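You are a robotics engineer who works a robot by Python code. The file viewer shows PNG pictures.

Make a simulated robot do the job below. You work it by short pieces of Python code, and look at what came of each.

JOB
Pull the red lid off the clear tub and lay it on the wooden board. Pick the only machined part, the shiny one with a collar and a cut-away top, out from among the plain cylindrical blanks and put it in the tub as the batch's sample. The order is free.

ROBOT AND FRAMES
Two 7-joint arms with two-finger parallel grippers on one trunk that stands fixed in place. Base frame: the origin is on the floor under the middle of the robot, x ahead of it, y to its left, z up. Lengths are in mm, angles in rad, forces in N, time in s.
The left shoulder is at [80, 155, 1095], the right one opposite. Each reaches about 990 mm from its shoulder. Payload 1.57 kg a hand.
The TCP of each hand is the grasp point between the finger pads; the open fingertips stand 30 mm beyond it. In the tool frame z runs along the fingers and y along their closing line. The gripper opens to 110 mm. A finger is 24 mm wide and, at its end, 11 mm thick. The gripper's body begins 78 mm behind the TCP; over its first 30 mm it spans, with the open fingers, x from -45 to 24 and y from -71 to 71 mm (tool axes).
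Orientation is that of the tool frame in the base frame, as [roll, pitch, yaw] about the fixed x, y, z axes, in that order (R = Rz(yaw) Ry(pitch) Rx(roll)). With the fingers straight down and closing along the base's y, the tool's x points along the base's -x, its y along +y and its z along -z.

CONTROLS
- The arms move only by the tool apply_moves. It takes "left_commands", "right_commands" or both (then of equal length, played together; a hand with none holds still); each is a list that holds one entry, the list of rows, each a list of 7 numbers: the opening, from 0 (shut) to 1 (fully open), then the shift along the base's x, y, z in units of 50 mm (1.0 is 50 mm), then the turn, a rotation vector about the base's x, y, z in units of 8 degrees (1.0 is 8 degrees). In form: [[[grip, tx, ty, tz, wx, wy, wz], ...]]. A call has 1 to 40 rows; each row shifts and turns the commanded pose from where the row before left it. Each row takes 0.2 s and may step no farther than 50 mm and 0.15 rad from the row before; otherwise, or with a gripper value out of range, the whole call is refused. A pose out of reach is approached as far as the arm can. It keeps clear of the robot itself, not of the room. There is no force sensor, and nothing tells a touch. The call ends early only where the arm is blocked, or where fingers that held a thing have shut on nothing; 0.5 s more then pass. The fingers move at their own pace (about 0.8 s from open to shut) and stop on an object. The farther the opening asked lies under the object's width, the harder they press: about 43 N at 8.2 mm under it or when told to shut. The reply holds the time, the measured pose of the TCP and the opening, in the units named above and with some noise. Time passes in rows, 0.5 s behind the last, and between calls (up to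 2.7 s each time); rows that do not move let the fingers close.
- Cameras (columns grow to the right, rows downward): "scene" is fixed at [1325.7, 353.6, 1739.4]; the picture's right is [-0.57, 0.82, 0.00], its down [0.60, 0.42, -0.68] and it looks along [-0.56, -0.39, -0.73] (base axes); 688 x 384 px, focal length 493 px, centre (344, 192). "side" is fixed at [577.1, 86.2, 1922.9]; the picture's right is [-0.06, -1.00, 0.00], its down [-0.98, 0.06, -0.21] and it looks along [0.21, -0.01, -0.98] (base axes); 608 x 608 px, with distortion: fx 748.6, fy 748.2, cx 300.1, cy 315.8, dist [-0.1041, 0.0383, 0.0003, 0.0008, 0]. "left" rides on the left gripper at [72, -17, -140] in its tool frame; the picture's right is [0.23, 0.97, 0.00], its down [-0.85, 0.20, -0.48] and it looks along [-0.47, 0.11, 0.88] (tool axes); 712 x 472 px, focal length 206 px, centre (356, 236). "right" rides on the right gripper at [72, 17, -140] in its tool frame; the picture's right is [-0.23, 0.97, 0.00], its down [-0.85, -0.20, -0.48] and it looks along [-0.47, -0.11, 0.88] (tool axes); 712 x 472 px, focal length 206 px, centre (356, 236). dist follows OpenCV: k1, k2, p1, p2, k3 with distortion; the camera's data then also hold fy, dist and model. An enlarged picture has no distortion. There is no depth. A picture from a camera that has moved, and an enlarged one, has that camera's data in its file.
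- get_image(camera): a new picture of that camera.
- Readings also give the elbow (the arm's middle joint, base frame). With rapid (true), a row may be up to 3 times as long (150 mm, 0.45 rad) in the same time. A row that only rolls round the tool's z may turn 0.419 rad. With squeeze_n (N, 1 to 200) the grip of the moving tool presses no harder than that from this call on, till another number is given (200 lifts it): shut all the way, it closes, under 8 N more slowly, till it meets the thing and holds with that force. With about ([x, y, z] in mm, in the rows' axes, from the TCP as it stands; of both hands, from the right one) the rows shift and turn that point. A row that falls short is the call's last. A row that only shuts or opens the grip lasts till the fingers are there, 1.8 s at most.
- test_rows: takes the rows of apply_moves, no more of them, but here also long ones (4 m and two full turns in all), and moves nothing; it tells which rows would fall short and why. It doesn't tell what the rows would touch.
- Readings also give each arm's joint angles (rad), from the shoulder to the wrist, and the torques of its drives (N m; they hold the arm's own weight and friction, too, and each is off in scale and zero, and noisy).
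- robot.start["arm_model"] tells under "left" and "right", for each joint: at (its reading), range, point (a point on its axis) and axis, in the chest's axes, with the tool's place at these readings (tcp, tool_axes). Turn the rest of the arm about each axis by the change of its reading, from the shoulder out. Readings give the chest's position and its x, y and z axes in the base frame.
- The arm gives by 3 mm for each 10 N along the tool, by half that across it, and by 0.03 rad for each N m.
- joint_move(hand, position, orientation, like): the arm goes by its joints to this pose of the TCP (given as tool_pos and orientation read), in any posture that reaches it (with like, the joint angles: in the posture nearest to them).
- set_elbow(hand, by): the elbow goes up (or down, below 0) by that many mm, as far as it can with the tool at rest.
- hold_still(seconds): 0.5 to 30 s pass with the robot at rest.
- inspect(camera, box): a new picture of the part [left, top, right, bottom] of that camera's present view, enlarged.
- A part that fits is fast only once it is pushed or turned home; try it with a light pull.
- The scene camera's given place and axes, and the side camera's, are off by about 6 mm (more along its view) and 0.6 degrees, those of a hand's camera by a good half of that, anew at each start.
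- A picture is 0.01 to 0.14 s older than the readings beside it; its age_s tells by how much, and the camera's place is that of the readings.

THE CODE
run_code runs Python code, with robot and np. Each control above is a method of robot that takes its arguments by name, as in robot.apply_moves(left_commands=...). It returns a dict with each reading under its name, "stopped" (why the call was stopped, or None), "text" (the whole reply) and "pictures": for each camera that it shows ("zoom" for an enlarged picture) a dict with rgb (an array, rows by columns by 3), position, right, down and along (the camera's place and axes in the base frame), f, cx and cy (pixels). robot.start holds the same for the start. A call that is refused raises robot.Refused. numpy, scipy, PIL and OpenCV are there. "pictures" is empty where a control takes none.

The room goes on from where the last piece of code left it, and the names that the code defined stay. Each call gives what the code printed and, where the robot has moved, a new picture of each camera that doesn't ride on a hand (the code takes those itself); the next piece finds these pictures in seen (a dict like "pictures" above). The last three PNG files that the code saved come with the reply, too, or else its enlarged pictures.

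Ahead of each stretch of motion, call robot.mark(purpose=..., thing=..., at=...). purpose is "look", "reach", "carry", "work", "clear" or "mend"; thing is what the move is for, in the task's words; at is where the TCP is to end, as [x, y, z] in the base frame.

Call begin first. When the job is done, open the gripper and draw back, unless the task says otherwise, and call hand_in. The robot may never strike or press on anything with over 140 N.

Request:
begin()

```text
The code runs in /workdir/runs/start0.
time_s: 0.0
left_tool_pos: [488.3, 248.7, 1104.8]
left_orientation: [-3.141, -0.002, -3.141]
left_opening: 110.2
left_joint angles: [0.096, 0.108, -0.031, 1.925, -0.175, 1.093, -0.049]
left_joint torques: [-1.96, -12.06, 1.84, -7.76, 0.0, -0.01, 0.09]
left_elbow: [160.3, 223.5, 1473.3]
right_tool_pos: [481.4, -177.2, 1168.4]
right_orientation: [-3.141, -0.001, -3.141]
right_opening: 110.1
right_joint angles: [-0.058, 0.045, 0.014, 1.845, -0.168, 1.265, 0.124]
right_joint torques: [-1.04, -11.59, 1.33, -8.45, 0.15, 0.12, 0.11]
right_elbow: [137.1, -211.1, 1480.3]
chest position: [82.2, 1.1, 1094.2]
chest axes: [[1.0, 0.0, -0.0025], [0.0, 1.0, -0.0001], [0.0025, 0.0001, 1.0]]
at 0 s; pictures: scene, side
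```

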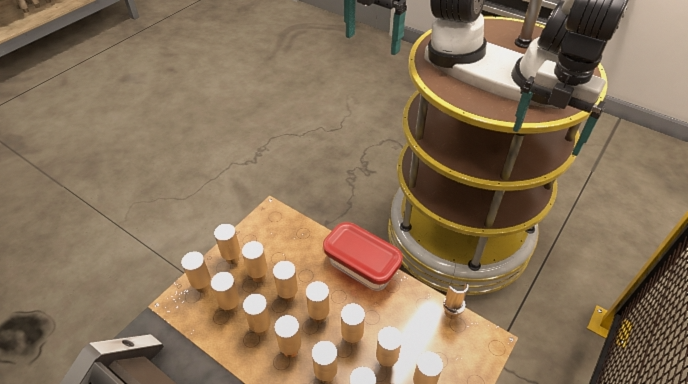

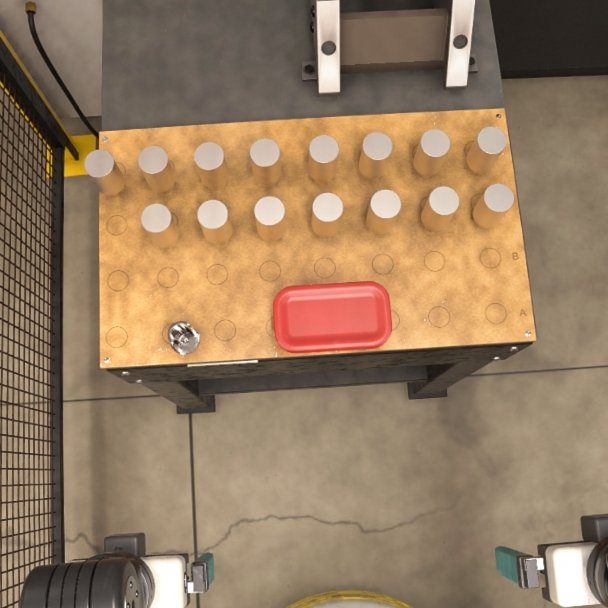

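```python
import json
s=robot.start
for k,v in s.items():
    if k not in('pictures',): print(k, v)
for c,p in s['pictures'].items():
    print(c,{k:v for k,v in p.items() if k!='rgb'})
from PIL import Image
z1=robot.inspect(camera='side',box=[250,250,420,380])
z2=robot.inspect(camera='scene',box=[310,205,420,305])
z3=robot.inspect(camera='scene',box=[425,265,485,325])
for i,z in enumerate([z1,z2,z3]):
    p=z['pictures']['zoom']; print({k:v for k,v in p.items() if k!='rgb'},p['rgb'].shape)
    Image.fromarray(p['rgb']).save(f'z{i}.png')
```

```text
stopped None
text time_s: 0.0
left_tool_pos: [488.3, 248.7, 1104.8]
left_orientation: [-3.141, -0.002, -3.141]
left_opening: 110.2
left_joint angles: [0.096, 0.108, -0.031, 1.925, -0.175, 1.093, -0.049]
left_joint torques: [-1.96, -12.06, 1.84, -7.76, 0.0, -0.01, 0.09]
left_elbow: [160.3, 223.5, 1473.3]
right_tool_pos: [481.4, -177.2, 1168.4]
right_orientation: [-3.141, -0.001, -3.141]
right_opening: 110.1
right_joint angles: [-0.058, 0.045, 0.014, 1.845, -0.168, 1.265, 0.124]
right_joint torques: [-1.04, -11.59, 1.33, -8.45, 0.15, 0.12, 0.11]
right_elbow: [137.1, -211.1, 1480.3]
chest position: [82.2, 1.1, 1094.2]
chest axes: [[1.0, 0.0, -0.0025], [0.0, 1.0, -0.0001], [0.0025, 0.0001, 1.0]]
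time_s 0.0
left_tool_pos [488.3, 248.7, 1104.8]
left_orientation [-3.141, -0.002, -3.141]
left_opening 110.2
left_joint angles [0.096, 0.108, -0.031, 1.925, -0.175, 1.093, -0.049]
left_joint torques [-1.96, -12.06, 1.84, -7.76, 0.0, -0.01, 0.09]
left_elbow [160.3, 223.5, 1473.3]
right_tool_pos [481.4, -177.2, 1168.4]
right_orientation [-3.141, -0.001, -3.141]
right_opening 110.1
right_joint angles [-0.058, 0.045, 0.014, 1.845, -0.168, 1.265, 0.124]
right_joint torques [-1.04, -11.59, 1.33, -8.45, 0.15, 0.12, 0.11]
right_elbow [137.1, -211.1, 1480.3]
chest position [82.2, 1.1, 1094.2]
chest axes [[1.0, 0.0, -0.0025], [0.0, 1.0, -0.0001], [0.0025, 0.0001, 1.0]]
arm_model {'left': {'at': [0.09669, 0.10786, -0.03176, 1.92562, -0.17488, 1.09223, -0.04887], 'range': [[-2.25147, 2.25147], [-1.46608, 2.05949], [-2.56563, 2.56563], [0.03491, 2.56563], [-2.86234, 2.86234], [-2.00713, 2.00713], [-3.00197, 3.00197]], 'point': [[-2.4, 131.0, -147.7], [-2.8, 154.9, 0.3], [9.5, 174.7, 115.7], [76.3, 225.2, 380.0], [192.2, 237.5, 362.9], [402.3, 247.8, 254.8], [402.6, 247.8, 184.8]], 'axis': [[-0.0025, 0.1592, 0.9872], [-0.0962, 0.9826, -0.1587], [-0.1047, -0.1685, -0.9801], [-0.1275, 0.9797, -0.1548], [-0.8885, -0.0435, 0.4568], [-0.0489, 0.9988, -0.0001], [-0.0041, -0.0001, 1.0]], 'slides': [False, False, False, False, False, False, False], 'tcp': [403.3, 247.8, 11.8], 'tool_axes': [[-1.0, 0.0, -0.0041], [0.0, 1.0, 0.0001], [0.0041, 0.0001, -1.0]]}, 'right': {'at': [-0.05742, 0.04608, 0.01466, 1.84446, -0.16825, 1.26519, 0.12392], 'range': [[-2.25147, 2.25147], [-1.46608, 2.05949], [-2.56563, 2.56563], [0.03491, 2.56563], [-2.86234, 2.86234], [-2.00713, 2.00713], [-3.00197, 3.00197]], 'point': [[-2.4, -131.2, -147.8], [-2.8, -155.1, 0.3], [2.3, -173.6, 116.4], [52.7, -213.5, 386.1], [170.1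, -205.4, 389.3], [394.2, -177.5, 319.0], [394.5, -177.5, 249.0]], 'axis': [[0.0025, 0.1594, -0.9872], [-0.0579, 0.9856, 0.159], [0.0435, -0.1566, 0.9867], [-0.0724, 0.9845, 0.1595], [0.9476, 0.1179, -0.297], [-0.1236, 0.9923, -0.0004], [0.004, 0.0001, -1.0]], 'slides': [False, False, False, False, False, False, False], 'tcp': [395.2, -177.5, 76.0], 'tool_axes': [[-1.0, 0.0001, -0.004], [0.0001, 1.0, 0.0001], [0.004, 0.0001, -1.0]]}}
scene {'position': array([1325.7,  353.6, 1739.4]), 'right': array([-0.5726,  0.8199,  0.    ]), 'down': array([ 0.6016,  0.4201, -0.6794]), 'along': array([-0.557 , -0.389 , -0.7338]), 'f': 493.1, 'cx': 344.0, 'cy': 192.0, 'age_s': 0.104}
right {'position': array([ 409.3, -158.9, 1309.7]), 'right': array([ 2.261e-01,  9.741e-01, -6.000e-04]), 'down': array([ 0.8564, -0.1985,  0.4766]), 'along': array([ 0.4643, -0.1082, -0.8791]), 'f': 205.8, 'cx': 356.0, 'cy': 236.0, 'age_s': 0.042}
left {'position': array([ 416. ,  230.8, 1244.8]), 'right': array([-0.2271,  0.9738, -0.002 ]), 'down': array([0.8552, 0.2005, 0.4781]), 'along': array([ 0.466 ,  0.1069, -0.8783]), 'f': 205.8, 'cx': 356.0, 'cy': 236.0, 'age_s': 0.021}
side {'position': array([ 577.1,   86.2, 1922.9]), 'right': array([-0.06  , -0.9982,  0.    ]), 'down': array([-0.9759,  0.0587, -0.2103]), 'along': array([ 0.21  , -0.0126, -0.9776]), 'f': 748.6, 'cx': 300.1, 'cy': 315.8, 'fy': 748.2, 'dist': array([-0.1041,  0.0383,  0.0003,  0.0008,  0.    ]), 'model': 'radial', 'age_s': 0.103}
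{'position': array([ 577.1,   86.2, 1922.9]), 'right': array([-0.06  , -0.9982,  0.    ]), 'down': array([-0.9759,  0.0587, -0.2103]), 'along': array([ 0.21  , -0.0126, -0.9776]), 'f': 2671.1, 'cx': 178.9, 'cy': 306.7, 'age_s': 0.103} (608, 608, 3)
{'position': array([1325.7,  353.6, 1739.4]), 'right': array([-0.5726,  0.8199,  0.    ]), 'down': array([ 0.6016,  0.4201, -0.6794]), 'along': array([-0.557 , -0.389 , -0.7338]), 'f': 1893.5, 'cx': 263.4, 'cy': -49.9, 'age_s': 0.104} (384, 688, 3)
{'position': array([1325.7,  353.6, 1739.4]), 'right': array([-0.5726,  0.8199,  0.    ]), 'down': array([ 0.6016,  0.4201, -0.6794]), 'along': array([-0.557 , -0.389 , -0.7338]), 'f': 3155.8, 'cx': -366.4, 'cy': -467.2, 'age_s': 0.104} (384, 688, 3)
at 0 s; pictures: z0.png, z1.png, z2.png
```

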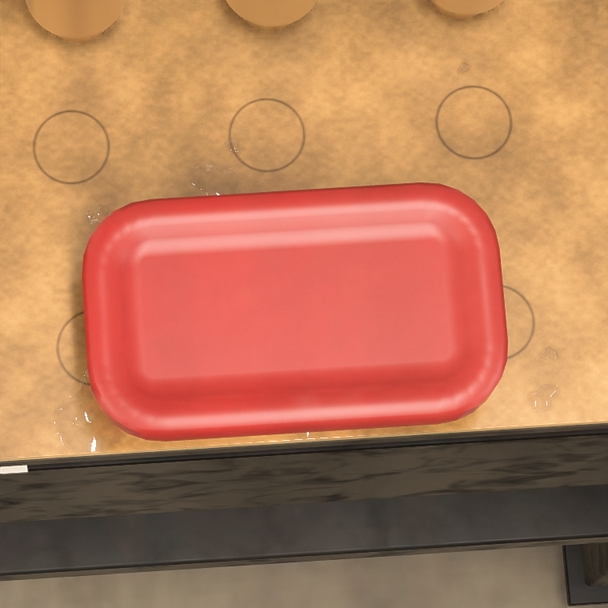

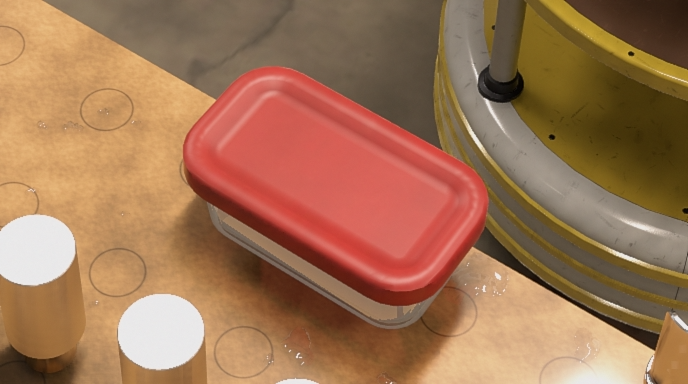

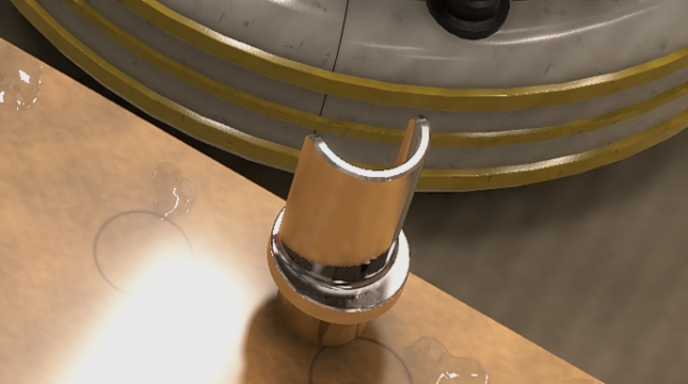

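```python
Image.fromarray(s['pictures']['left']['rgb']).save('l.png')
Image.fromarray(s['pictures']['right']['rgb']).save('r.png')
z=robot.inspect(camera='side',box=[150,305,220,375]); zp=z['pictures']['zoom']
Image.fromarray(zp['rgb']).save('z.png'); print({k:v for k,v in zp.items() if k!='rgb'})
```

```text
{'position': array([ 577.1,   86.2, 1922.9]), 'right': array([-0.06  , -0.9982,  0.    ]), 'down': array([-0.9759,  0.0587, -0.2103]), 'along': array([ 0.21  , -0.0126, -0.9776]), 'f': 6444.8, 'cx': 1298.8, 'cy': 94.4, 'age_s': 0.103}
at 0 s; pictures: l.png, r.png, z.png
```

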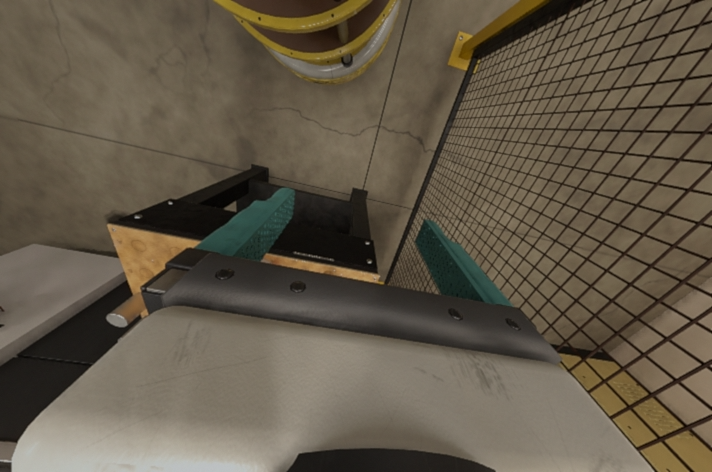

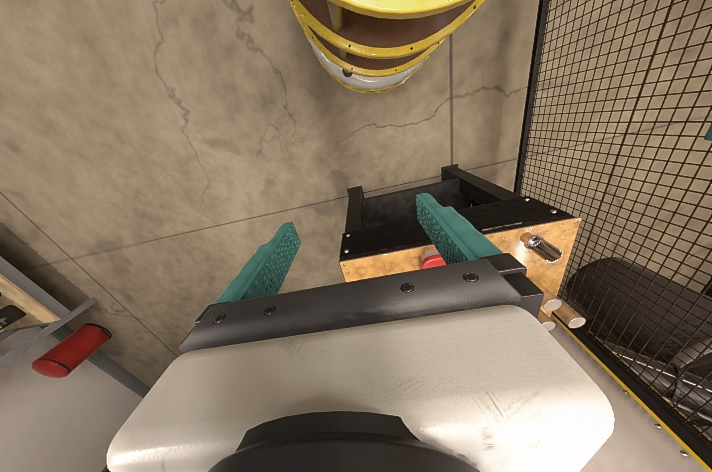

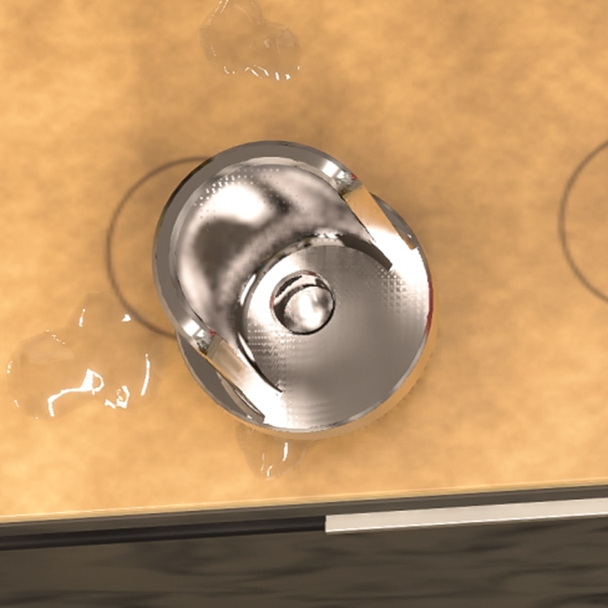

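```python
import cv2
def ray(p,u,v):
    if 'dist' in p and p.get('dist') is not None:
        K=np.array([[p['f'],0,p['cx']],[0,p.get('fy',p['f']),p['cy']],[0,0,1]])
        x,y=cv2.undistortPoints(np.array([[[u,v]]],float),K,np.array(p['dist'],float))[0,0]
    else:
        x=(u-p['cx'])/p['f']; y=(v-p['cy'])/p['f']
    d=np.array(p['along'])+x*np.array(p['right'])+y*np.array(p['down'])
    return np.array(p['position'],float), d/np.linalg.norm(d)
def onz(p,u,v,z):
    o,d=ray(p,u,v); return o+d*(z-o[2])/d[2]
def tri(*obs):
    A=np.zeros((3,3));b=np.zeros(3);rs=[]
    for p,u,v in obs:
        o,d=ray(p,u,v);M=np.eye(3)-np.outer(d,d);A+=M;b+=M@o;rs.append((o,M))
    X=np.linalg.solve(A,b)
    return X.round(1),[round(float(np.linalg.norm(M@(X-o))),1) for o,M in rs]
def proj(p,X):
    X=np.array(X,float)-p['position']
    x=X@np.array(p['right']);y=X@np.array(p['down']);z=X@np.array(p['along'])
    x=x/z;y=y/z
    if p.get('dist') is not None:
        k1,k2,p1,p2,k3=p['dist'];r2=x*x+y*y;f=1+k1*r2+k2*r2*r2+k3*r2**3
        x,y=x*f+2*p1*x*y+p2*(r2+2*x*x),y*f+p1*(r2+2*y*y)+2*p2*x*y
    return np.stack([p['cx']+p['f']*x,p['cy']+p.get('fy',p['f'])*y],-1)
P0=s['pictures'];sc=P0['scene'];sd=P0['side'];
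print('near right corner',tri((sc,270,196),(sd,535.5,340.5)), tri((sc,270,196),(sd,535.5,340.5),(P0['right'],340,262),(P0['left'],107,224)))
print('near left',tri((sc,517.5,338),(sd,100.5,368)), tri((sc,517.5,338),(sd,100.5,368),(P0['right'],580,218)))
print('far right',tri((sc,149,306),(sd,504.5,108.5)))
def zoom(cam,box,name=None):
    p=robot.inspect(camera=cam,box=box)['pictures']['zoom']
    if name: Image.fromarray(p['rgb']).save(name)
    return p
za=zoom('scene',[140,185,320,325],'a.png')
zb=zoom('side',[420,90,560,360],'b.png')
zc=zoom('right',[500,200,600,280],'c.png')
```

```text
near right corner (array([ 752.1, -275.3,  829.1]), [2.4, 2.4]) (array([ 747.1, -283.1,  815.7]), [3.8, 8.2, 3.3, 2.8])
near left (array([752.7, 376.7, 815.9]), [0.5, 0.5]) (array([753.3, 375.1, 809.5]), [4.6, 2.7, 6.3])
far right (array([1131.4, -275. ,  833. ]), [1.6, 1.6])
at 0 s; pictures: a.png, b.png, c.png
```

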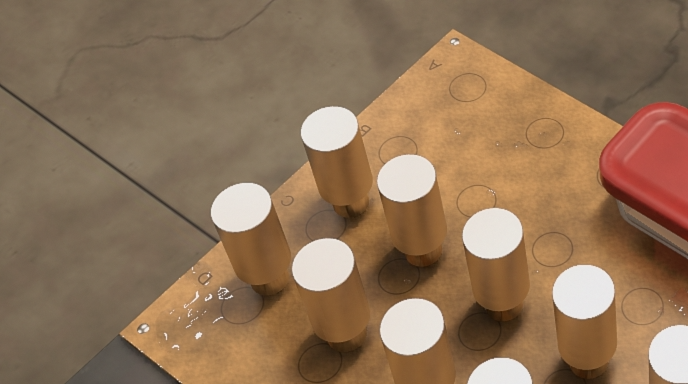

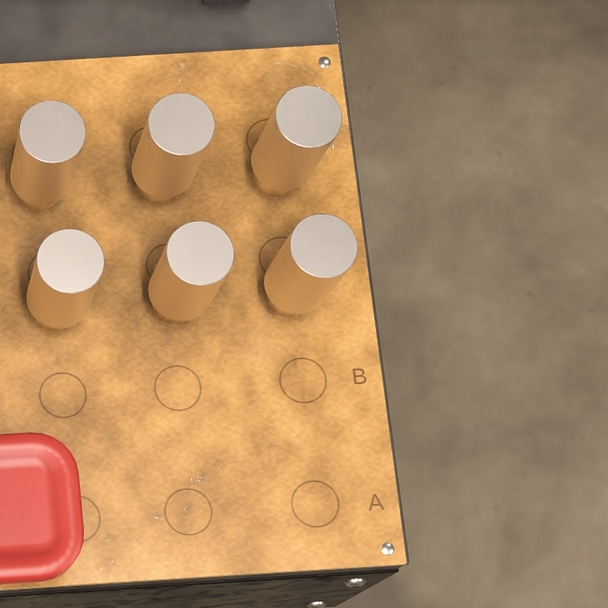

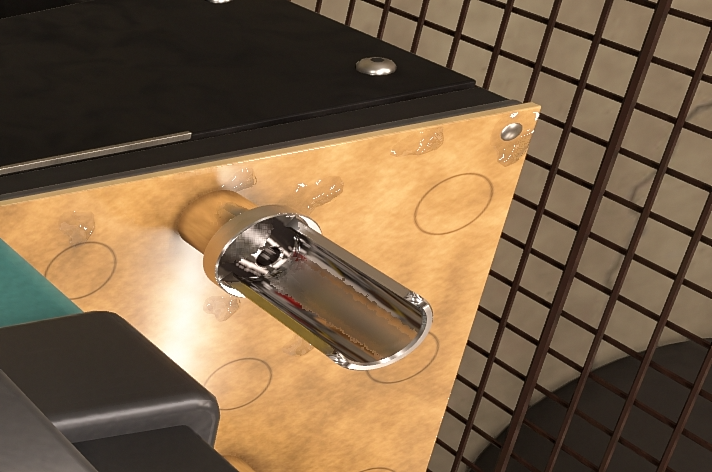

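```python
zd=zoom('scene',[495,75,625,165],'a.png')
ze=zoom('scene',[325,0,425,65],'b.png')
zf=zoom('right',[330,235,460,300],'c.png')
```

```text
at 0 s; pictures: a.png, b.png, c.png
```

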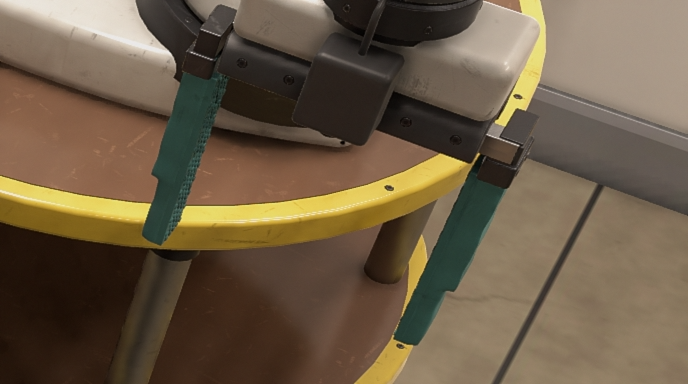

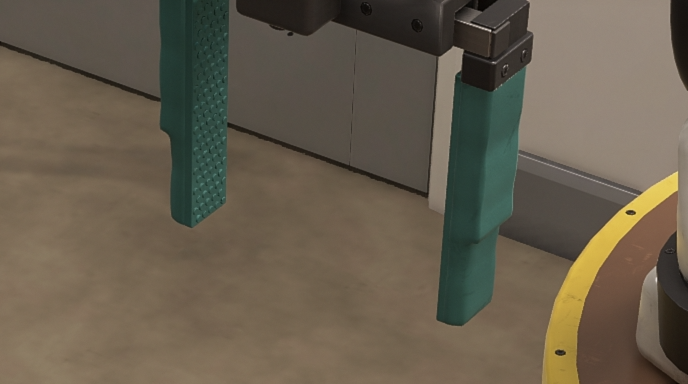

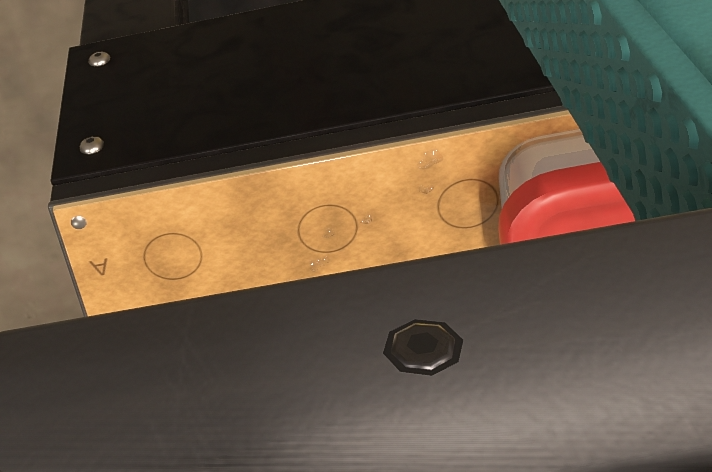

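```python
zg=zoom('side',[150,520,250,608],'a.png')
zh=zoom('side',[470,520,570,608],'b.png')
zi=zoom('scene',[400,270,530,384],'c.png')
```

```text
at 0 s; pictures: a.png, b.png, c.png
```

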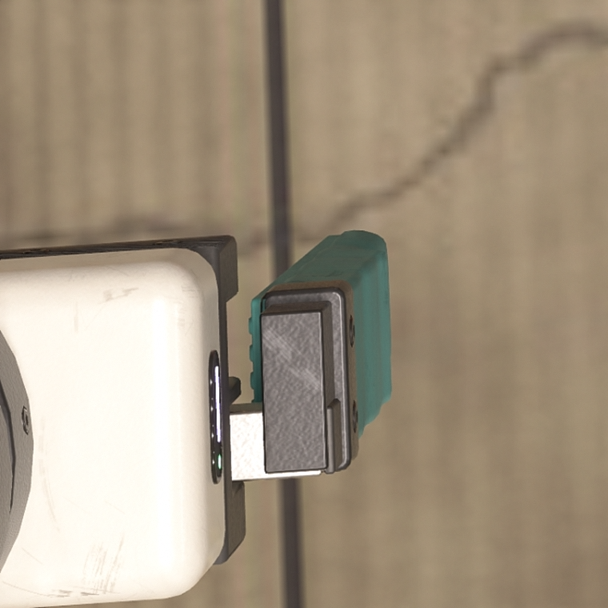

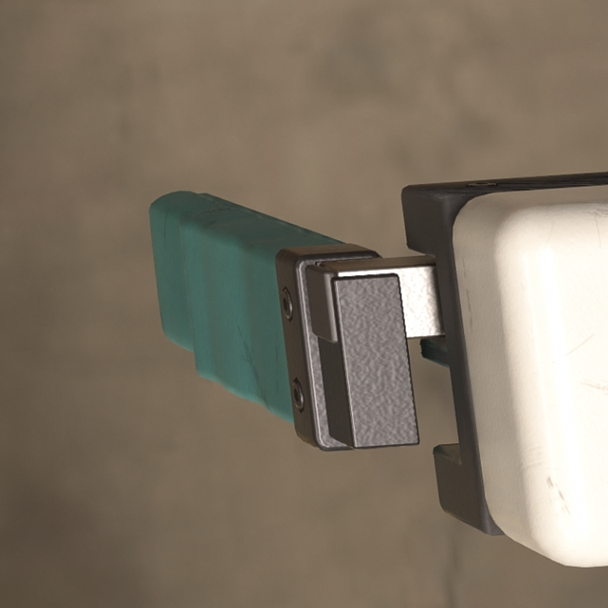

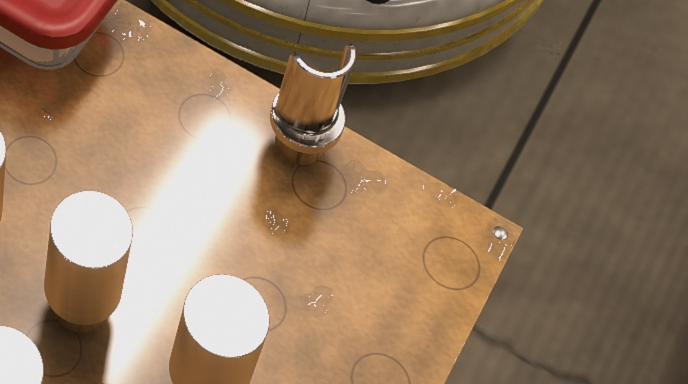

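```python
zj=zoom('side',[90,230,260,390],'a.png')
zk=zoom('left',[95,205,215,290],'b.png')
zl=zoom('left',[290,225,410,305],'c.png')
for nm,p,t in (('zd',zd,s['left_tool_pos']),('ze',ze,s['right_tool_pos']),('zg',zg,s['left_tool_pos']),('zh',zh,s['right_tool_pos'])):
    print(nm)
    for dy in(-66,-55,55,66):
        print(dy,[proj(p,np.array(t)+[dx,dy,-30]).round(0) for dx in (12,-12)])
```

```text
zd
-66 [array([112., 257.]), array([132., 230.])]
-55 [array([134., 265.]), array([153., 239.])]
55 [array([362., 356.]), array([379., 327.])]
66 [array([386., 365.]), array([402., 336.])]
ze
-66 [array([128., 255.]), array([163., 229.])]
-55 [array([151., 264.]), array([186., 237.])]
55 [array([392., 353.]), array([426., 324.])]
66 [array([417., 362.]), array([450., 333.])]
zg
-66 [array([406., 226.]), array([411., 363.])]
-55 [array([346., 229.]), array([351., 367.])]
55 [array([-256.,  267.]), array([-255.,  405.])]
66 [array([-316.,  271.]), array([-316.,  409.])]
zh
-66 [array([923., 143.]), array([945., 288.])]
-55 [array([861., 147.]), array([881., 292.])]
55 [array([232., 187.]), array([249., 332.])]
66 [array([169., 191.]), array([185., 336.])]
at 0 s; pictures: a.png, b.png, c.png
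```

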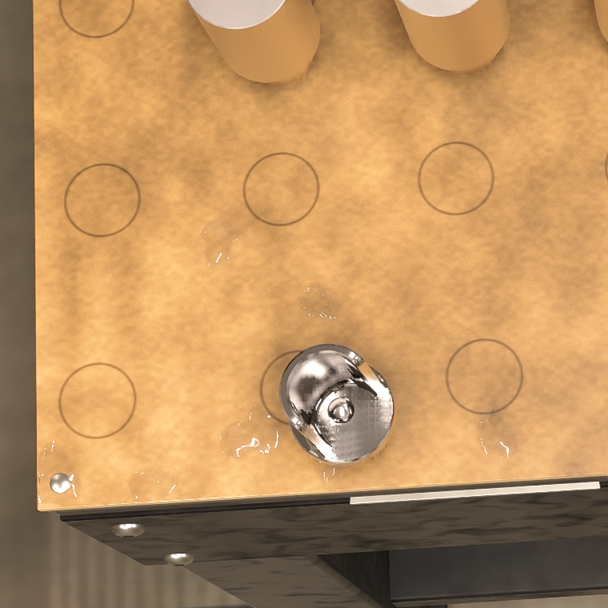

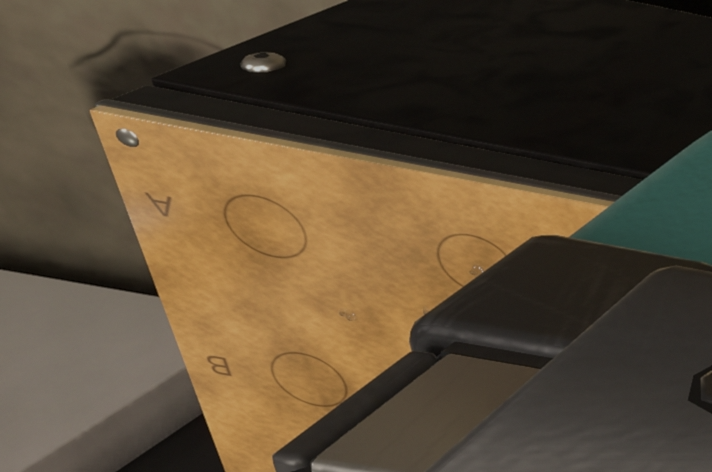

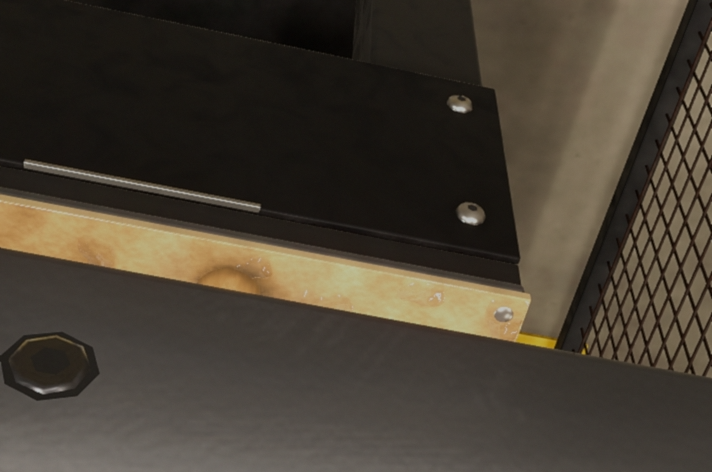

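```python
from PIL import ImageDraw
zm=zoom('left',[260,160,460,290])
zn=zoom('right',[260,160,460,290])
for nm,p,t in (('a',zm,s['left_tool_pos']),('b',zn,s['right_tool_pos'])):
    im=Image.fromarray(p['rgb']).resize((1424,944),Image.LANCZOS);d=ImageDraw.Draw(im)
    for dy in(-66,-55,55,66):
        for dx in (12,-12):
            u,v=proj(p,np.array(t)+[dx,dy,-30])*2; d.ellipse([u-3,v-3,u+3,v+3],fill='red'); print(nm,dx,dy,round(u),round(v))
    im.save(nm+'.png')
```

```text
a 12 -66 159 400
a -12 -66 172 216
a 12 -55 248 419
a -12 -55 266 237
a 12 55 1073 591
a -12 55 1140 431
a 12 66 1150 607
a -12 66 1221 449
b 12 -66 219 603
b -12 -66 149 445
b 12 -55 296 587
b -12 -55 230 428
b 12 55 1117 417
b -12 55 1099 236
b 12 66 1204 399
b -12 66 1192 215
at 0 s; pictures: a.png, b.png
```

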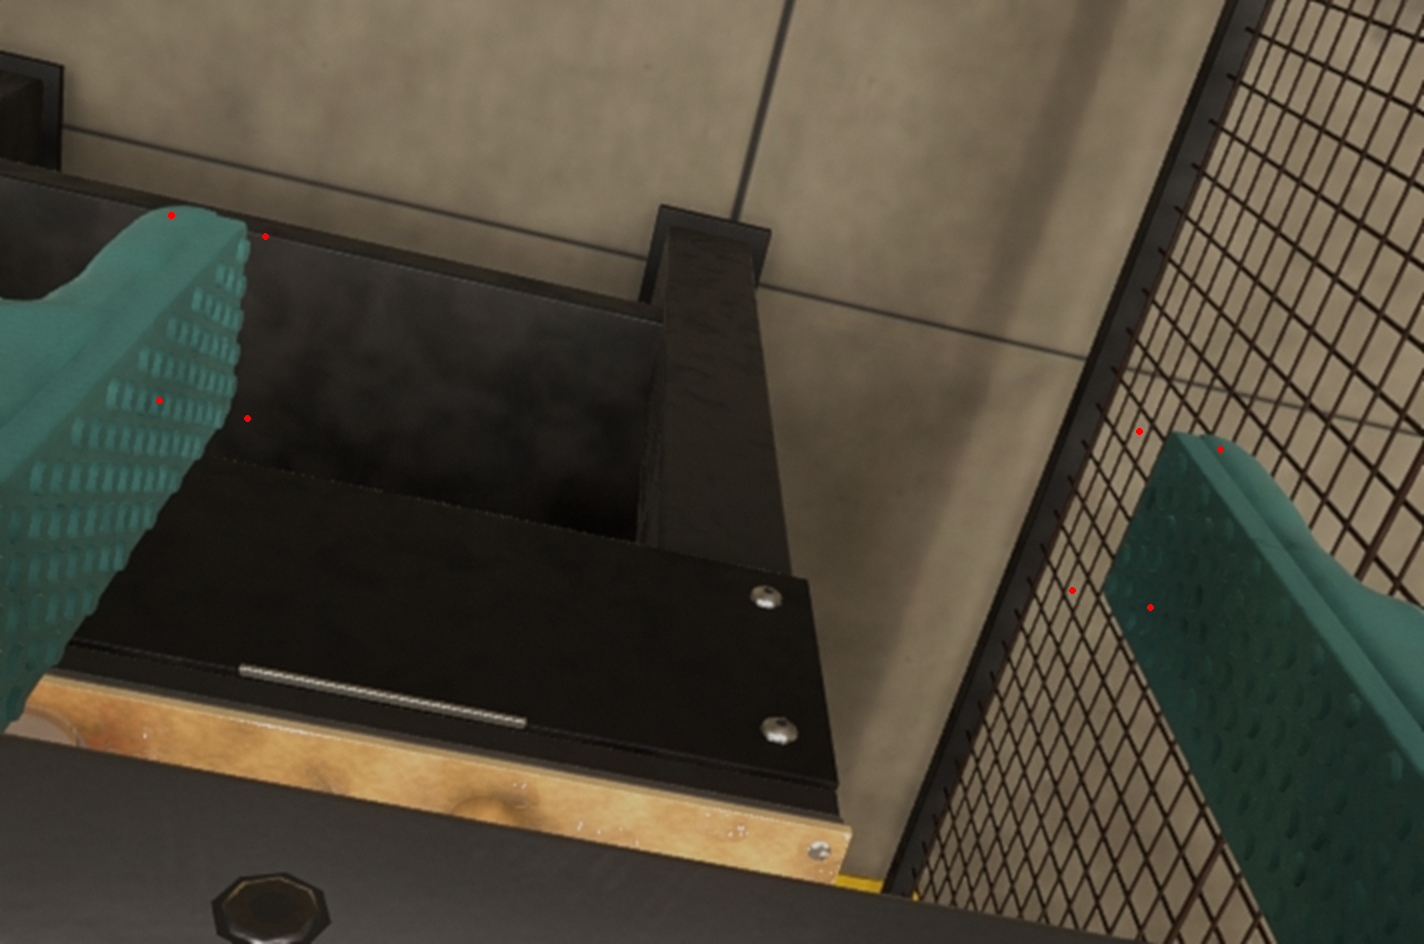

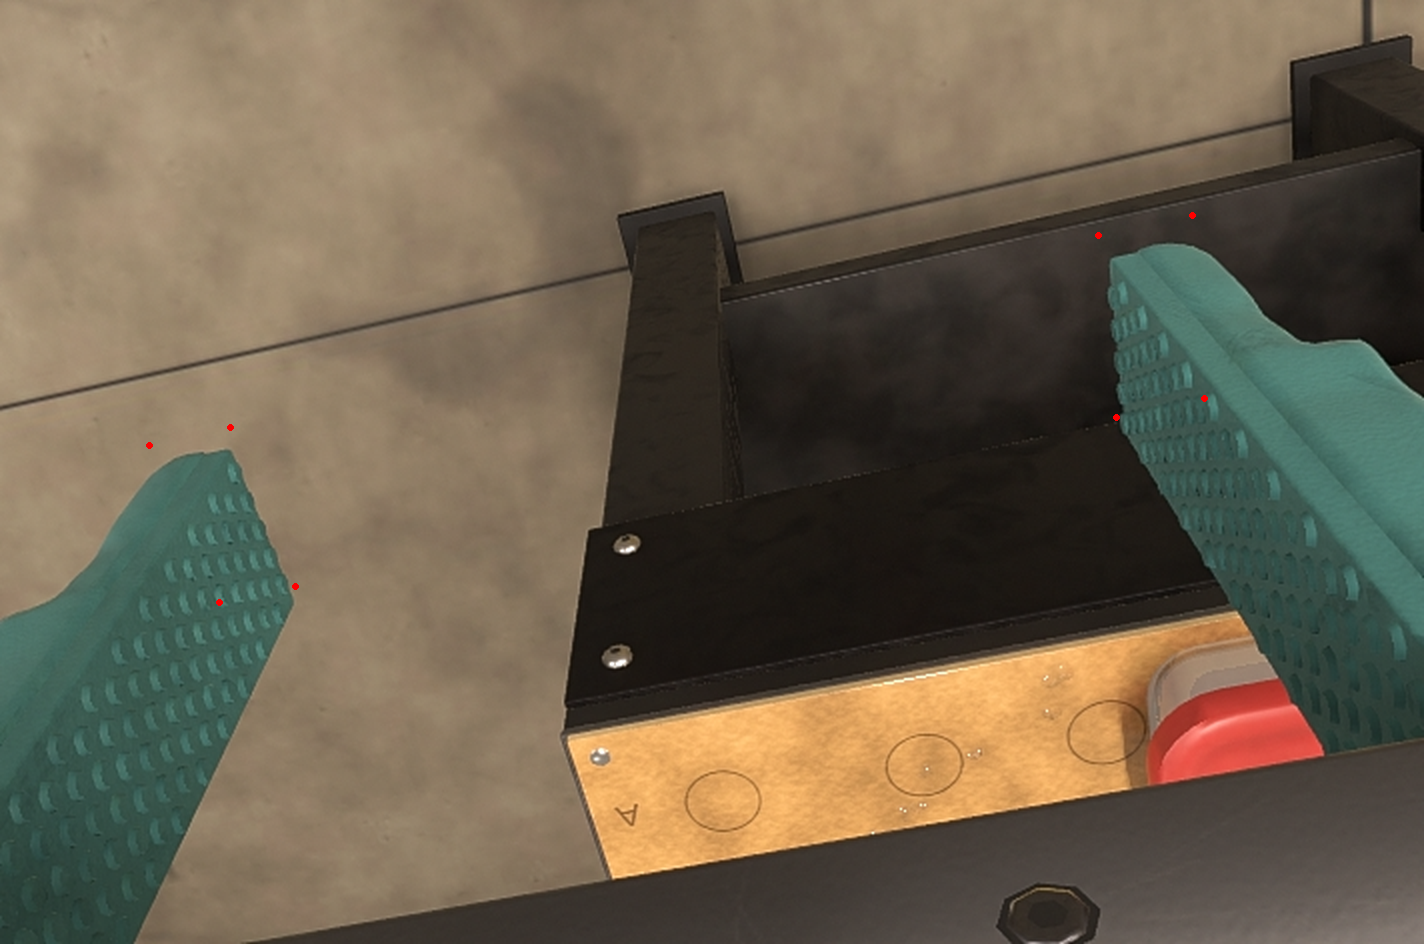

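```python
from scipy.spatial.transform import Rotation as Ro
from scipy.optimize import least_squares
z1p,z2p,z3p=[z['pictures']['zoom'] for z in (z1,z2,z3)]
CAM=['scene','side','left','right']
def corr(p,c):
    B=np.stack([p['right'],p['down'],p['along']],1).astype(float)
    U,_,Vt=np.linalg.svd(B);B=U@Vt
    q=dict(p);q['position']=np.array(p['position'])+B@c[:3]
    B2=B@Ro.from_rotvec(c[3:6]).as_matrix()
    q['right'],q['down'],q['along']=B2.T
    return q
OBS=[]
def add(cam,p,sig=1.0,sc_=1,**k):
    for n,uv in k.items(): OBS.append((cam,p,n,np.array(uv,float)/sc_,sig))
add('scene',za,SNR=(455,41.5),SFR=(143,328),A1=(468,87),A2=(545,133),B2=(476,200),B3=(552,249),B4=(642,306))
add('side',zb,SNR=(388,549),SFR=(324,62),A1=(315.5,503.5),A2=(188,511.5),B1=(303,380),B2=(177.5,388),B3=(63,395),TUR=(356,581),TLR=(318,603))
add('right',zc,sig=1.5,SNL=(511,132),A8=(454,203.5),A6=(81,270),B6=(238,384),TUL=(376,66))
add('right',zf,SNR=(79,222),A1=(172.5,256),A2=(327.5,229),A3=(467.5,203),TUR=(91,145),TLR=(99,59.5))
add('scene',zi,SNL=(500,233),A8=(451,263),A7=(319,185),A6=(204,116),A5=(99,53),B5=(31,160))
add('side',zj,SNL=(60,483),A8=(97.5,400.5),A6=(484.5,376),B8=(102.5,200),B7=(281.5,189),B6=(456,178),TUL=(128,529),TLL=(179,558))
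add('left',zk,sig=1.5,SNR=(127,137),A1=(265,226),B1=(309,379),TUR=(263,62))
add('left',zl,sig=1.5,SNL=(504,315),TUL=(471,213),TLL=(460,103))
add('side',z1p,B5=(71.5,147),B4=(267,135),B3=(474,122))
add('scene',z2p,A2=(107,109),B3=(118,272),B4=(243.5,352),A5=(448,311))
add('left',zm,sc_=2,FL1=(661,205),FL2=(771,229),FR2=(63,65))
add('right',zn,sc_=2,FL1=(1291,61),FL2=(1411,36),FR2=(723,192),FR1=(618,215))
add('side',sd,sig=1.0,FL2=(178,413),FL1=(215,411.5),FR2=(409,399),FR1=(447,396.5))
KN=[]
L0=np.array(s['left_tool_pos']);R0=np.array(s['right_tool_pos'])
def kn(cam,p,X,uv,sig,sc_=1): KN.append((cam,p,np.array(X,float),np.array(uv,float)/sc_,sig))
kn('scene',ze,R0+[12,-56,-30],(191,227),3);kn('scene',ze,R0+[-12,-56,-30],(226,203),3);kn('scene',ze,R0+[12,56,-30],(437,319),3)
kn('scene',zd,L0+[12,-56,-30],(161,245),3);kn('scene',zd,L0+[12,56,-30],(394,338),3)
kn('side',zh,R0+[12,66,-30],(148,196),7);kn('side',zh,R0+[-12,66,-30],(164,341),7);kn('side',zg,L0+[12,-66,-30],(386,230),7)
for X,uv in (([-12,-57,-30],(246,224)),([12,-57,-30],(228,412)),([-12,57,-30],(1173,432)),([12,57,-30],(1104,590))): kn('left',zm,L0+X,uv,4,2)
for X,uv in (([-12,-57,-30],(229,450)),([12,-57,-30],(292,605)),([-12,57,-30],(1112,259)),([12,57,-30],(1126,435))): kn('right',zn,R0+X,uv,4,2)
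def BA():
    names=sorted({o[2] for o in OBS})
    init=[]
    for n in names:
        ob=[(o[1],*o[3]) for o in OBS if o[2]==n]
        cs={tuple(np.round(o[0]['position'],-1)) for o in ob}
        init.append(tri(*ob)[0] if len(cs)>1 else onz(*ob[0],820))
    x0=np.r_[np.zeros(24),820,np.ravel(init)]
    def res(x):
        C={c:x[6*i:6*i+6]*[1,1,1,.001,.001,.001] for i,c in enumerate(CAM)};zb_=x[24];X=dict(zip(names,x[25:].reshape(-1,3)));r=[];cache={}
        def cc(cam,p):
            if id(p) not in cache: cache[id(p)]=corr(p,C[cam])
            return cache[id(p)]
        for cam,p,n,uv,sig in OBS: r+=list((proj(cc(cam,p),X[n])-uv)/sig)
        for cam,p,Y,uv,sig in KN: r+=list((proj(cc(cam,p),Y)-uv)/sig)
        for c in CAM:
            k=1 if c in('scene','side') else .55
            r+=list(C[c]/(k*np.array([5,5,9,.008,.008,.008])))
        for n in names:
            if n[0] in 'AB': r.append((X[n][2]-zb_)/.2)
            if n[0]=='S': r.append((X[n][2]-zb_-1)/.7)
            if n[0]=='F': r.append((X[n][2]-3)/5)
        return np.array(r)
    o=least_squares(res,x0);x=o.x
    cov=np.linalg.inv(o.jac.T@o.jac);sdv=np.sqrt(np.diag(cov))
    C={c:x[6*i:6*i+6]*[1,1,1,.001,.001,.001] for i,c in enumerate(CAM)}
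    X=dict(zip(names,x[25:].reshape(-1,3)))
    print('cost',2*o.cost,len(o.fun)-len(x),'zb',x[24],sdv[24])
    for c in CAM: print(c,C[c][:3].round(1),np.degrees(C[c][3:]).round(2))
    for i,n in enumerate(names): print(n,X[n].round(1),sdv[25+3*i:28+3*i].round(1))
    for i,ob in enumerate(OBS):
        e=o.fun[2*i:2*i+2]
        if np.abs(e).max()>2: print('big',ob[0],ob[2],e.round(1))
    print(o.fun[2*len(OBS):2*len(OBS)+2*len(KN)].round(1))
    return C,x[24],X
C,ZB,PT=BA()
```

```text
cost 7000.595726224026 107 zb 797.6746974184839 1.069506361279614
scene [ 2.3 13.1  8.1] [ 0.15 -0.71 -0.42]
side [-11.6 -14.    4.5] [-1.07  0.94  0.07]
left [-0.5  2.9  8. ] [ 1.2  -0.15  0.09]
right [2.6 2.6 0.6] [ 1.01 -1.19  0.09]
A1 [ 794.  -239.6  797.5] [1.  0.9 1.1]
A2 [ 794.5 -150.9  797.4] [1.  0.8 1.1]
A3 [792.6 -76.9 797.7] [1.2 0.9 1.1]
A5 [795.5  99.7 797.7] [1.1 0.8 1.1]
A6 [795.7 177.7 797.4] [1.1 0.8 1.1]
A7 [796.5 258.  797.7] [1.3 1.  1.1]
A8 [796.3 343.2 797.2] [1.2 0.9 1.1]
B1 [ 883.8 -239.7  797.6] [1.3 1.1 1.1]
B2 [ 884.5 -150.3  797.7] [1.2 1.1 1.1]
B3 [884.6 -68.8 797.7] [1.1 0.9 1.1]
B4 [884.5  21.4 797.7] [1.1 0.9 1.1]
B5 [884.1 106.7 797.7] [1.1 0.9 1.1]
B6 [879.7 206.  799.4] [1.2 0.9 1.1]
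B7 [883.5 265.  797.7] [1.3 1.  1.1]
B8 [883.3 342.8 797.7] [1.4 1.1 1.1]
FL1 [730.5 276.7  -1.1] [2.9 2.  4.3]
FL2 [731.  373.1   1.3] [2.9 2.2 4.3]
FR1 [ 725.8 -319.3    1.1] [3.1 2.3 4.8]
FR2 [ 7.281e+02 -2.213e+02 -2.000e-01] [2.9 2.1 4.2]
SFR [1125.  -281.8  798.4] [1.5 1.5 1.3]
SNL [761.8 360.2 795. ] [1.2 0.9 1.1]
SNR [ 759.3 -285.9  797.4] [1.  1.  1.1]
TLL [744.5 345.  631.3] [1.6 1.2 3.2]
TLR [ 747.2 -282.3  622.2] [1.7 1.3 3.3]
TUL [749.7 347.  730.9] [1.3 1.  1.6]
TUR [ 746.6 -279.9  738.1] [1.2 1.1 1.5]
big side SNR [2.2 2.2]
big side A1 [2.9 2.7]
big side A2 [3.9 1.7]
big side TUR [2.3 1.6]
big right SNL [11.6 -5.7]
big right A8 [13.3 -2.6]
big right A6 [ 9.8 -0.9]
big right B6 [-63.3  10.4]
big right TUL [ 4.4 -6.8]
big right SNR [2.5 2.5]
big right A1 [4.2 2.8]
big right A2 [5.6 1.5]
big right TUR [1.1 2. ]
big scene SNL [-0.3  2.2]
big side SNL [ 8.  -3.5]
big side A8 [ 8.  -3.6]
big side A6 [ 6.4 -1.2]
big side B6 [-39.2  10.4]
big side TUL [ 3.7 -5.5]
big left B1 [0.5 2.2]
big left SNL [-2.   0.2]
big left TUL [ 0.8 -2.1]
[-1.6  1.4 -1.4  0.7 -1.6  1.   1.   0.   1.9  0.1  1.9 -1.9  1.9 -2.
  1.8 -1.2 -1.1  0.2 -1.   0.6  1.2  0.4  1.   1.7 -0.3 -1.5  0.2 -1.
  1.7 -3.1  2.4 -2.2]
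at 0 s; pictures: none, as the robot has not moved
```

```python
OBS=[o for o in OBS if not(o[0]=='right' and o[2]=='B6')]
add('right',zc,sig=2,B7=(238,384))
C,ZB,PT=BA()
```

```text
cost 36.14273277218027 107 zb 800.0274113106254 1.0738273482367733
scene [-3.   2.  -3.1] [-0.56 -0.52 -0.44]
side [ 3.4 -2.9  1.5] [-0.15  0.09  0.19]
left [-1.6  0.1  6.5] [ 0.08  0.19 -0.07]
right [ 0.8 -2.9 -2.1] [-0.2  -0.36 -0.23]
A1 [ 802.4 -235.6  800. ] [1.1 0.9 1.1]
A2 [ 802.6 -146.6  800. ] [1.  0.8 1.1]
A3 [802.1 -69.1 800. ] [1.2 0.9 1.1]
A5 [801.9 103.1 800. ] [1.1 0.8 1.1]
A6 [802.2 182.1 800.1] [1.1 0.8 1.1]
A7 [802.4 262.3 800. ] [1.3 1.  1.1]
A8 [802.2 349.2 800. ] [1.2 1.  1.1]
B1 [ 891.8 -237.4  800. ] [1.3 1.1 1.1]
B2 [ 891.6 -148.5  800. ] [1.2 1.1 1.1]
B3 [891.7 -67.  800. ] [1.1 0.9 1.1]
B4 [891.7  23.4 800. ] [1.1 0.9 1.1]
B5 [891.4 108.8 800. ] [1.1 0.9 1.1]
B6 [891.6 190.9 800. ] [1.2 1.  1.1]
B7 [891.5 267.6 800. ] [1.3 1.  1.1]
B8 [891.5 345.9 800. ] [1.4 1.1 1.1]
FL1 [750.8 288.3   1.2] [2.9 2.  4.3]
FL2 [750.7 385.3   3.8] [3.  2.2 4.3]
FR1 [ 750.4 -308.7    2.9] [3.2 2.3 4.8]
FR2 [ 751.2 -211.     1.8] [2.9 2.  4.2]
SFR [1133.2 -280.9  800.8] [1.5 1.5 1.3]
SNL [767.4 365.4 800.5] [1.2 0.9 1.1]
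SNR [ 767.3 -281.5  800.5] [1.1 1.  1.1]
TLL [754.2 349.8 634.2] [1.6 1.2 3.2]
TLR [ 755.4 -274.5  634.4] [1.7 1.3 3.2]
TUL [754.1 349.8 742.9] [1.3 1.  1.6]
TUR [ 754.9 -274.3  742.4] [1.2 1.1 1.5]
[-0.2  0.7 -0.1 -0.1 -0.6  0.8 -0.2  0.1 -0.5  0.2 -0.  -0.4  0.1 -0.4
 -0.1  0.4 -0.6 -0.5 -0.6 -0.2  0.8 -0.1  0.5  0.8 -0.6 -0.3 -0.3 -0.2
  0.4 -0.4  0.7 -0.1]
at 0 s; pictures: none, as the robot has not moved
```

```python
def cp(cam,p): return corr(p,C[cam])
def redmask(rgb):
    a=rgb.astype(float);r,g,b=a[...,0],a[...,1],a[...,2]
    m=((r>1.35*g)&((g-b)<0.16*(r-b))&(r>70)).astype(np.uint8)
    m=cv2.morphologyEx(m,cv2.MORPH_OPEN,np.ones((3,3)))
    cs,_=cv2.findContours(m,cv2.RETR_EXTERNAL,cv2.CHAIN_APPROX_NONE)
    return max(cs,key=cv2.contourArea)[:,0].astype(float)
def rrect(cx,cy,yaw,w,l,r,z,n=12):
    pts=[]
    for k,(sx,sy) in enumerate([(1,1),(-1,1),(-1,-1),(1,-1)]):
        for a in np.linspace(k*np.pi/2,(k+1)*np.pi/2,n):
            pts.append([sx*(w/2-r)+r*np.cos(a),sy*(l/2-r)+r*np.sin(a)])
    pts=np.array(pts)@np.array([[np.cos(yaw),np.sin(yaw)],[-np.sin(yaw),np.cos(yaw)]])+[cx,cy]
    return np.c_[pts,np.full(len(pts),z)]
ang=np.linspace(0,2*np.pi,180,endpoint=False);DIR=np.stack([np.cos(ang),np.sin(ang)])
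views=[(cp('side',z1p),redmask(z1p['rgb'])),(cp('scene',z2p),redmask(z2p['rgb']))]
def lidpts(x):
    cx,cy,yaw,w,l,r,z0,z1,e=x
    return np.vstack([rrect(cx,cy,yaw,w,l,r,z0)]+[rrect(cx,cy,yaw,w-2*e*(1-np.cos(a)),l-2*e*(1-np.cos(a)),r-e*(1-np.cos(a)),z1-e+e*np.sin(a)) for a in np.linspace(0,np.pi/2,6)])
def rl(x):
    P=lidpts(x);return np.concatenate([(proj(p,P)@DIR).max(0)-((c+.5)@DIR).max(0)-.5 for p,c in views]+[[(x[8]-4)*2]])
o=least_squares(rl,[810,35,0,95,165,25,840,860,4],loss='soft_l1');print(o.x.round(3),np.std(o.fun))
LID=o.x
zo=zoom('scene',[350,255,410,297],'a.png')
zq=zoom('scene',[315,235,365,280],'b.png')
zr=zoom('right',[410,243,455,275],'c.png')
```

```text
[ 8.00225e+02  2.10120e+01 -3.00000e-03  9.74820e+01  1.69206e+02
  3.02830e+01  8.55496e+02  8.65392e+02 -3.05000e-01] 0.905010083936564
at 0 s; pictures: a.png, b.png, c.png
```

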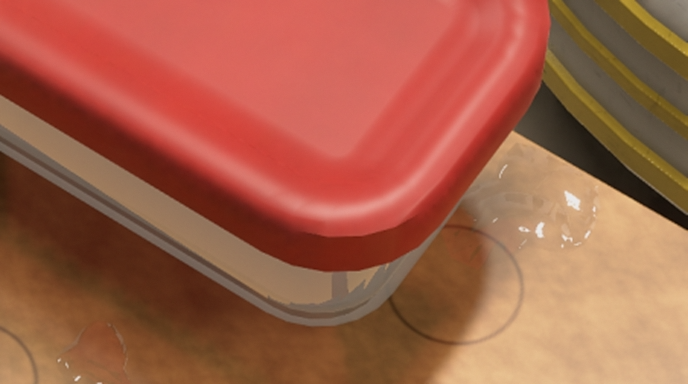

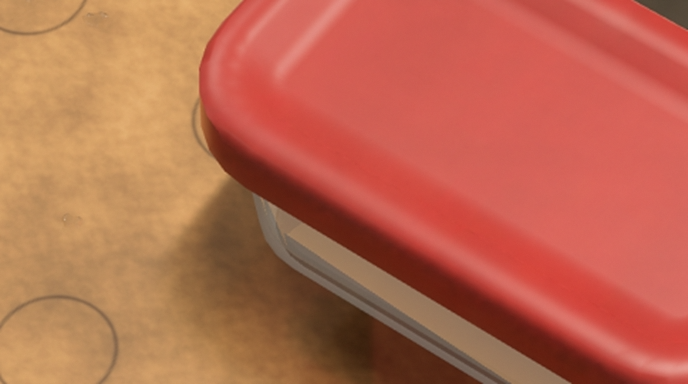

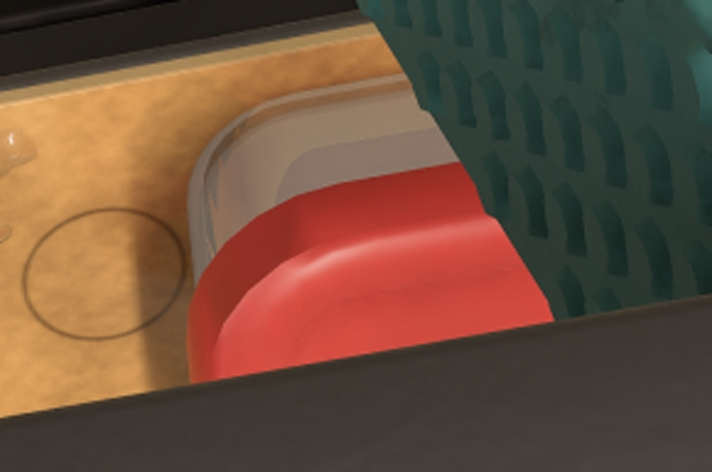

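```python
def onx(p,u,v,x):
    o,d=ray(p,u,v); return o+d*(x-o[0])/d[0]
pr=cp('right',zr);po=cp('scene',zo);pq=cp('scene',zq)
print('near skirt bottom',onx(pr,400,171,751.5),'top',onx(pr,400,218,751.5))
print('far skirt bottom',onx(po,150,183,849),'top',onx(po,150,148,849))
for z in (800,805,810):
    print(z,'tub base near',onz(pr,350,82,z).round(1),'right',onz(pr,187,200,z).round(1),'far',onz(po,150,243,z).round(1),onz(pq,400,330,z).round(1),'left',onz(po,392,296,z).round(1))
def overlay(cam,p,polys,name,k=1):
    im=Image.fromarray(p['rgb']);im=im.resize((im.width*k,im.height*k),Image.LANCZOS);d=ImageDraw.Draw(im);q=cp(cam,p)
    for P,col in polys:
        uv=proj(q,P)*k; d.line([tuple(a) for a in uv]+[tuple(uv[0])],fill=col)
    im.save(name)
polys=[(rrect(*LID[:6],LID[6]),'cyan'),(rrect(*LID[:6],LID[7]),'lime')]
overlay('right',zr,polys,'a.png');overlay('scene',z2p,polys,'b.png',2)
ps=cp('side',zp);pc=cp('scene',z3p);pr2=cp('right',zc)
print('tipR',tri((ps,348,180),(pc,313,133),(pr2,335,357)))
print('tipL',tri((ps,203,345),(pc,421,119),(pr2,415,296)))
```

```text
near skirt bottom [751.5        -23.75712132 851.3071092 ] top [751.5        -28.12157657 864.7427933 ]
far skirt bottom [849.          45.22421889 850.79604925] top [849.          44.86619623 865.09792188]
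800 tub base near [766.6 -17.5 800. ] right [787.8 -51.  800. ] far [835.5  37.3 800. ] [834.5   3.4 800. ] left [814.   92.8 800. ]
805 tub base near [763.  -18.8 805. ] right [784.1 -52.  805. ] far [838.2  38.9 805. ] [837.1   5.3 805. ] left [816.7  94.1 805. ]
810 tub base near [759.5 -20.2 810. ] right [780.3 -53.  810. ] far [840.8  40.6 810. ] [839.8   7.1 810. ] left [819.5  95.5 810. ]
tipR (array([791.9, 222.1, 899.4]), [0.5, 0.4, 0.4])
tipL (array([767.1, 246.6, 898.8]), [0.2, 0.1, 0.2])
at 0 s; pictures: a.png, b.png
```

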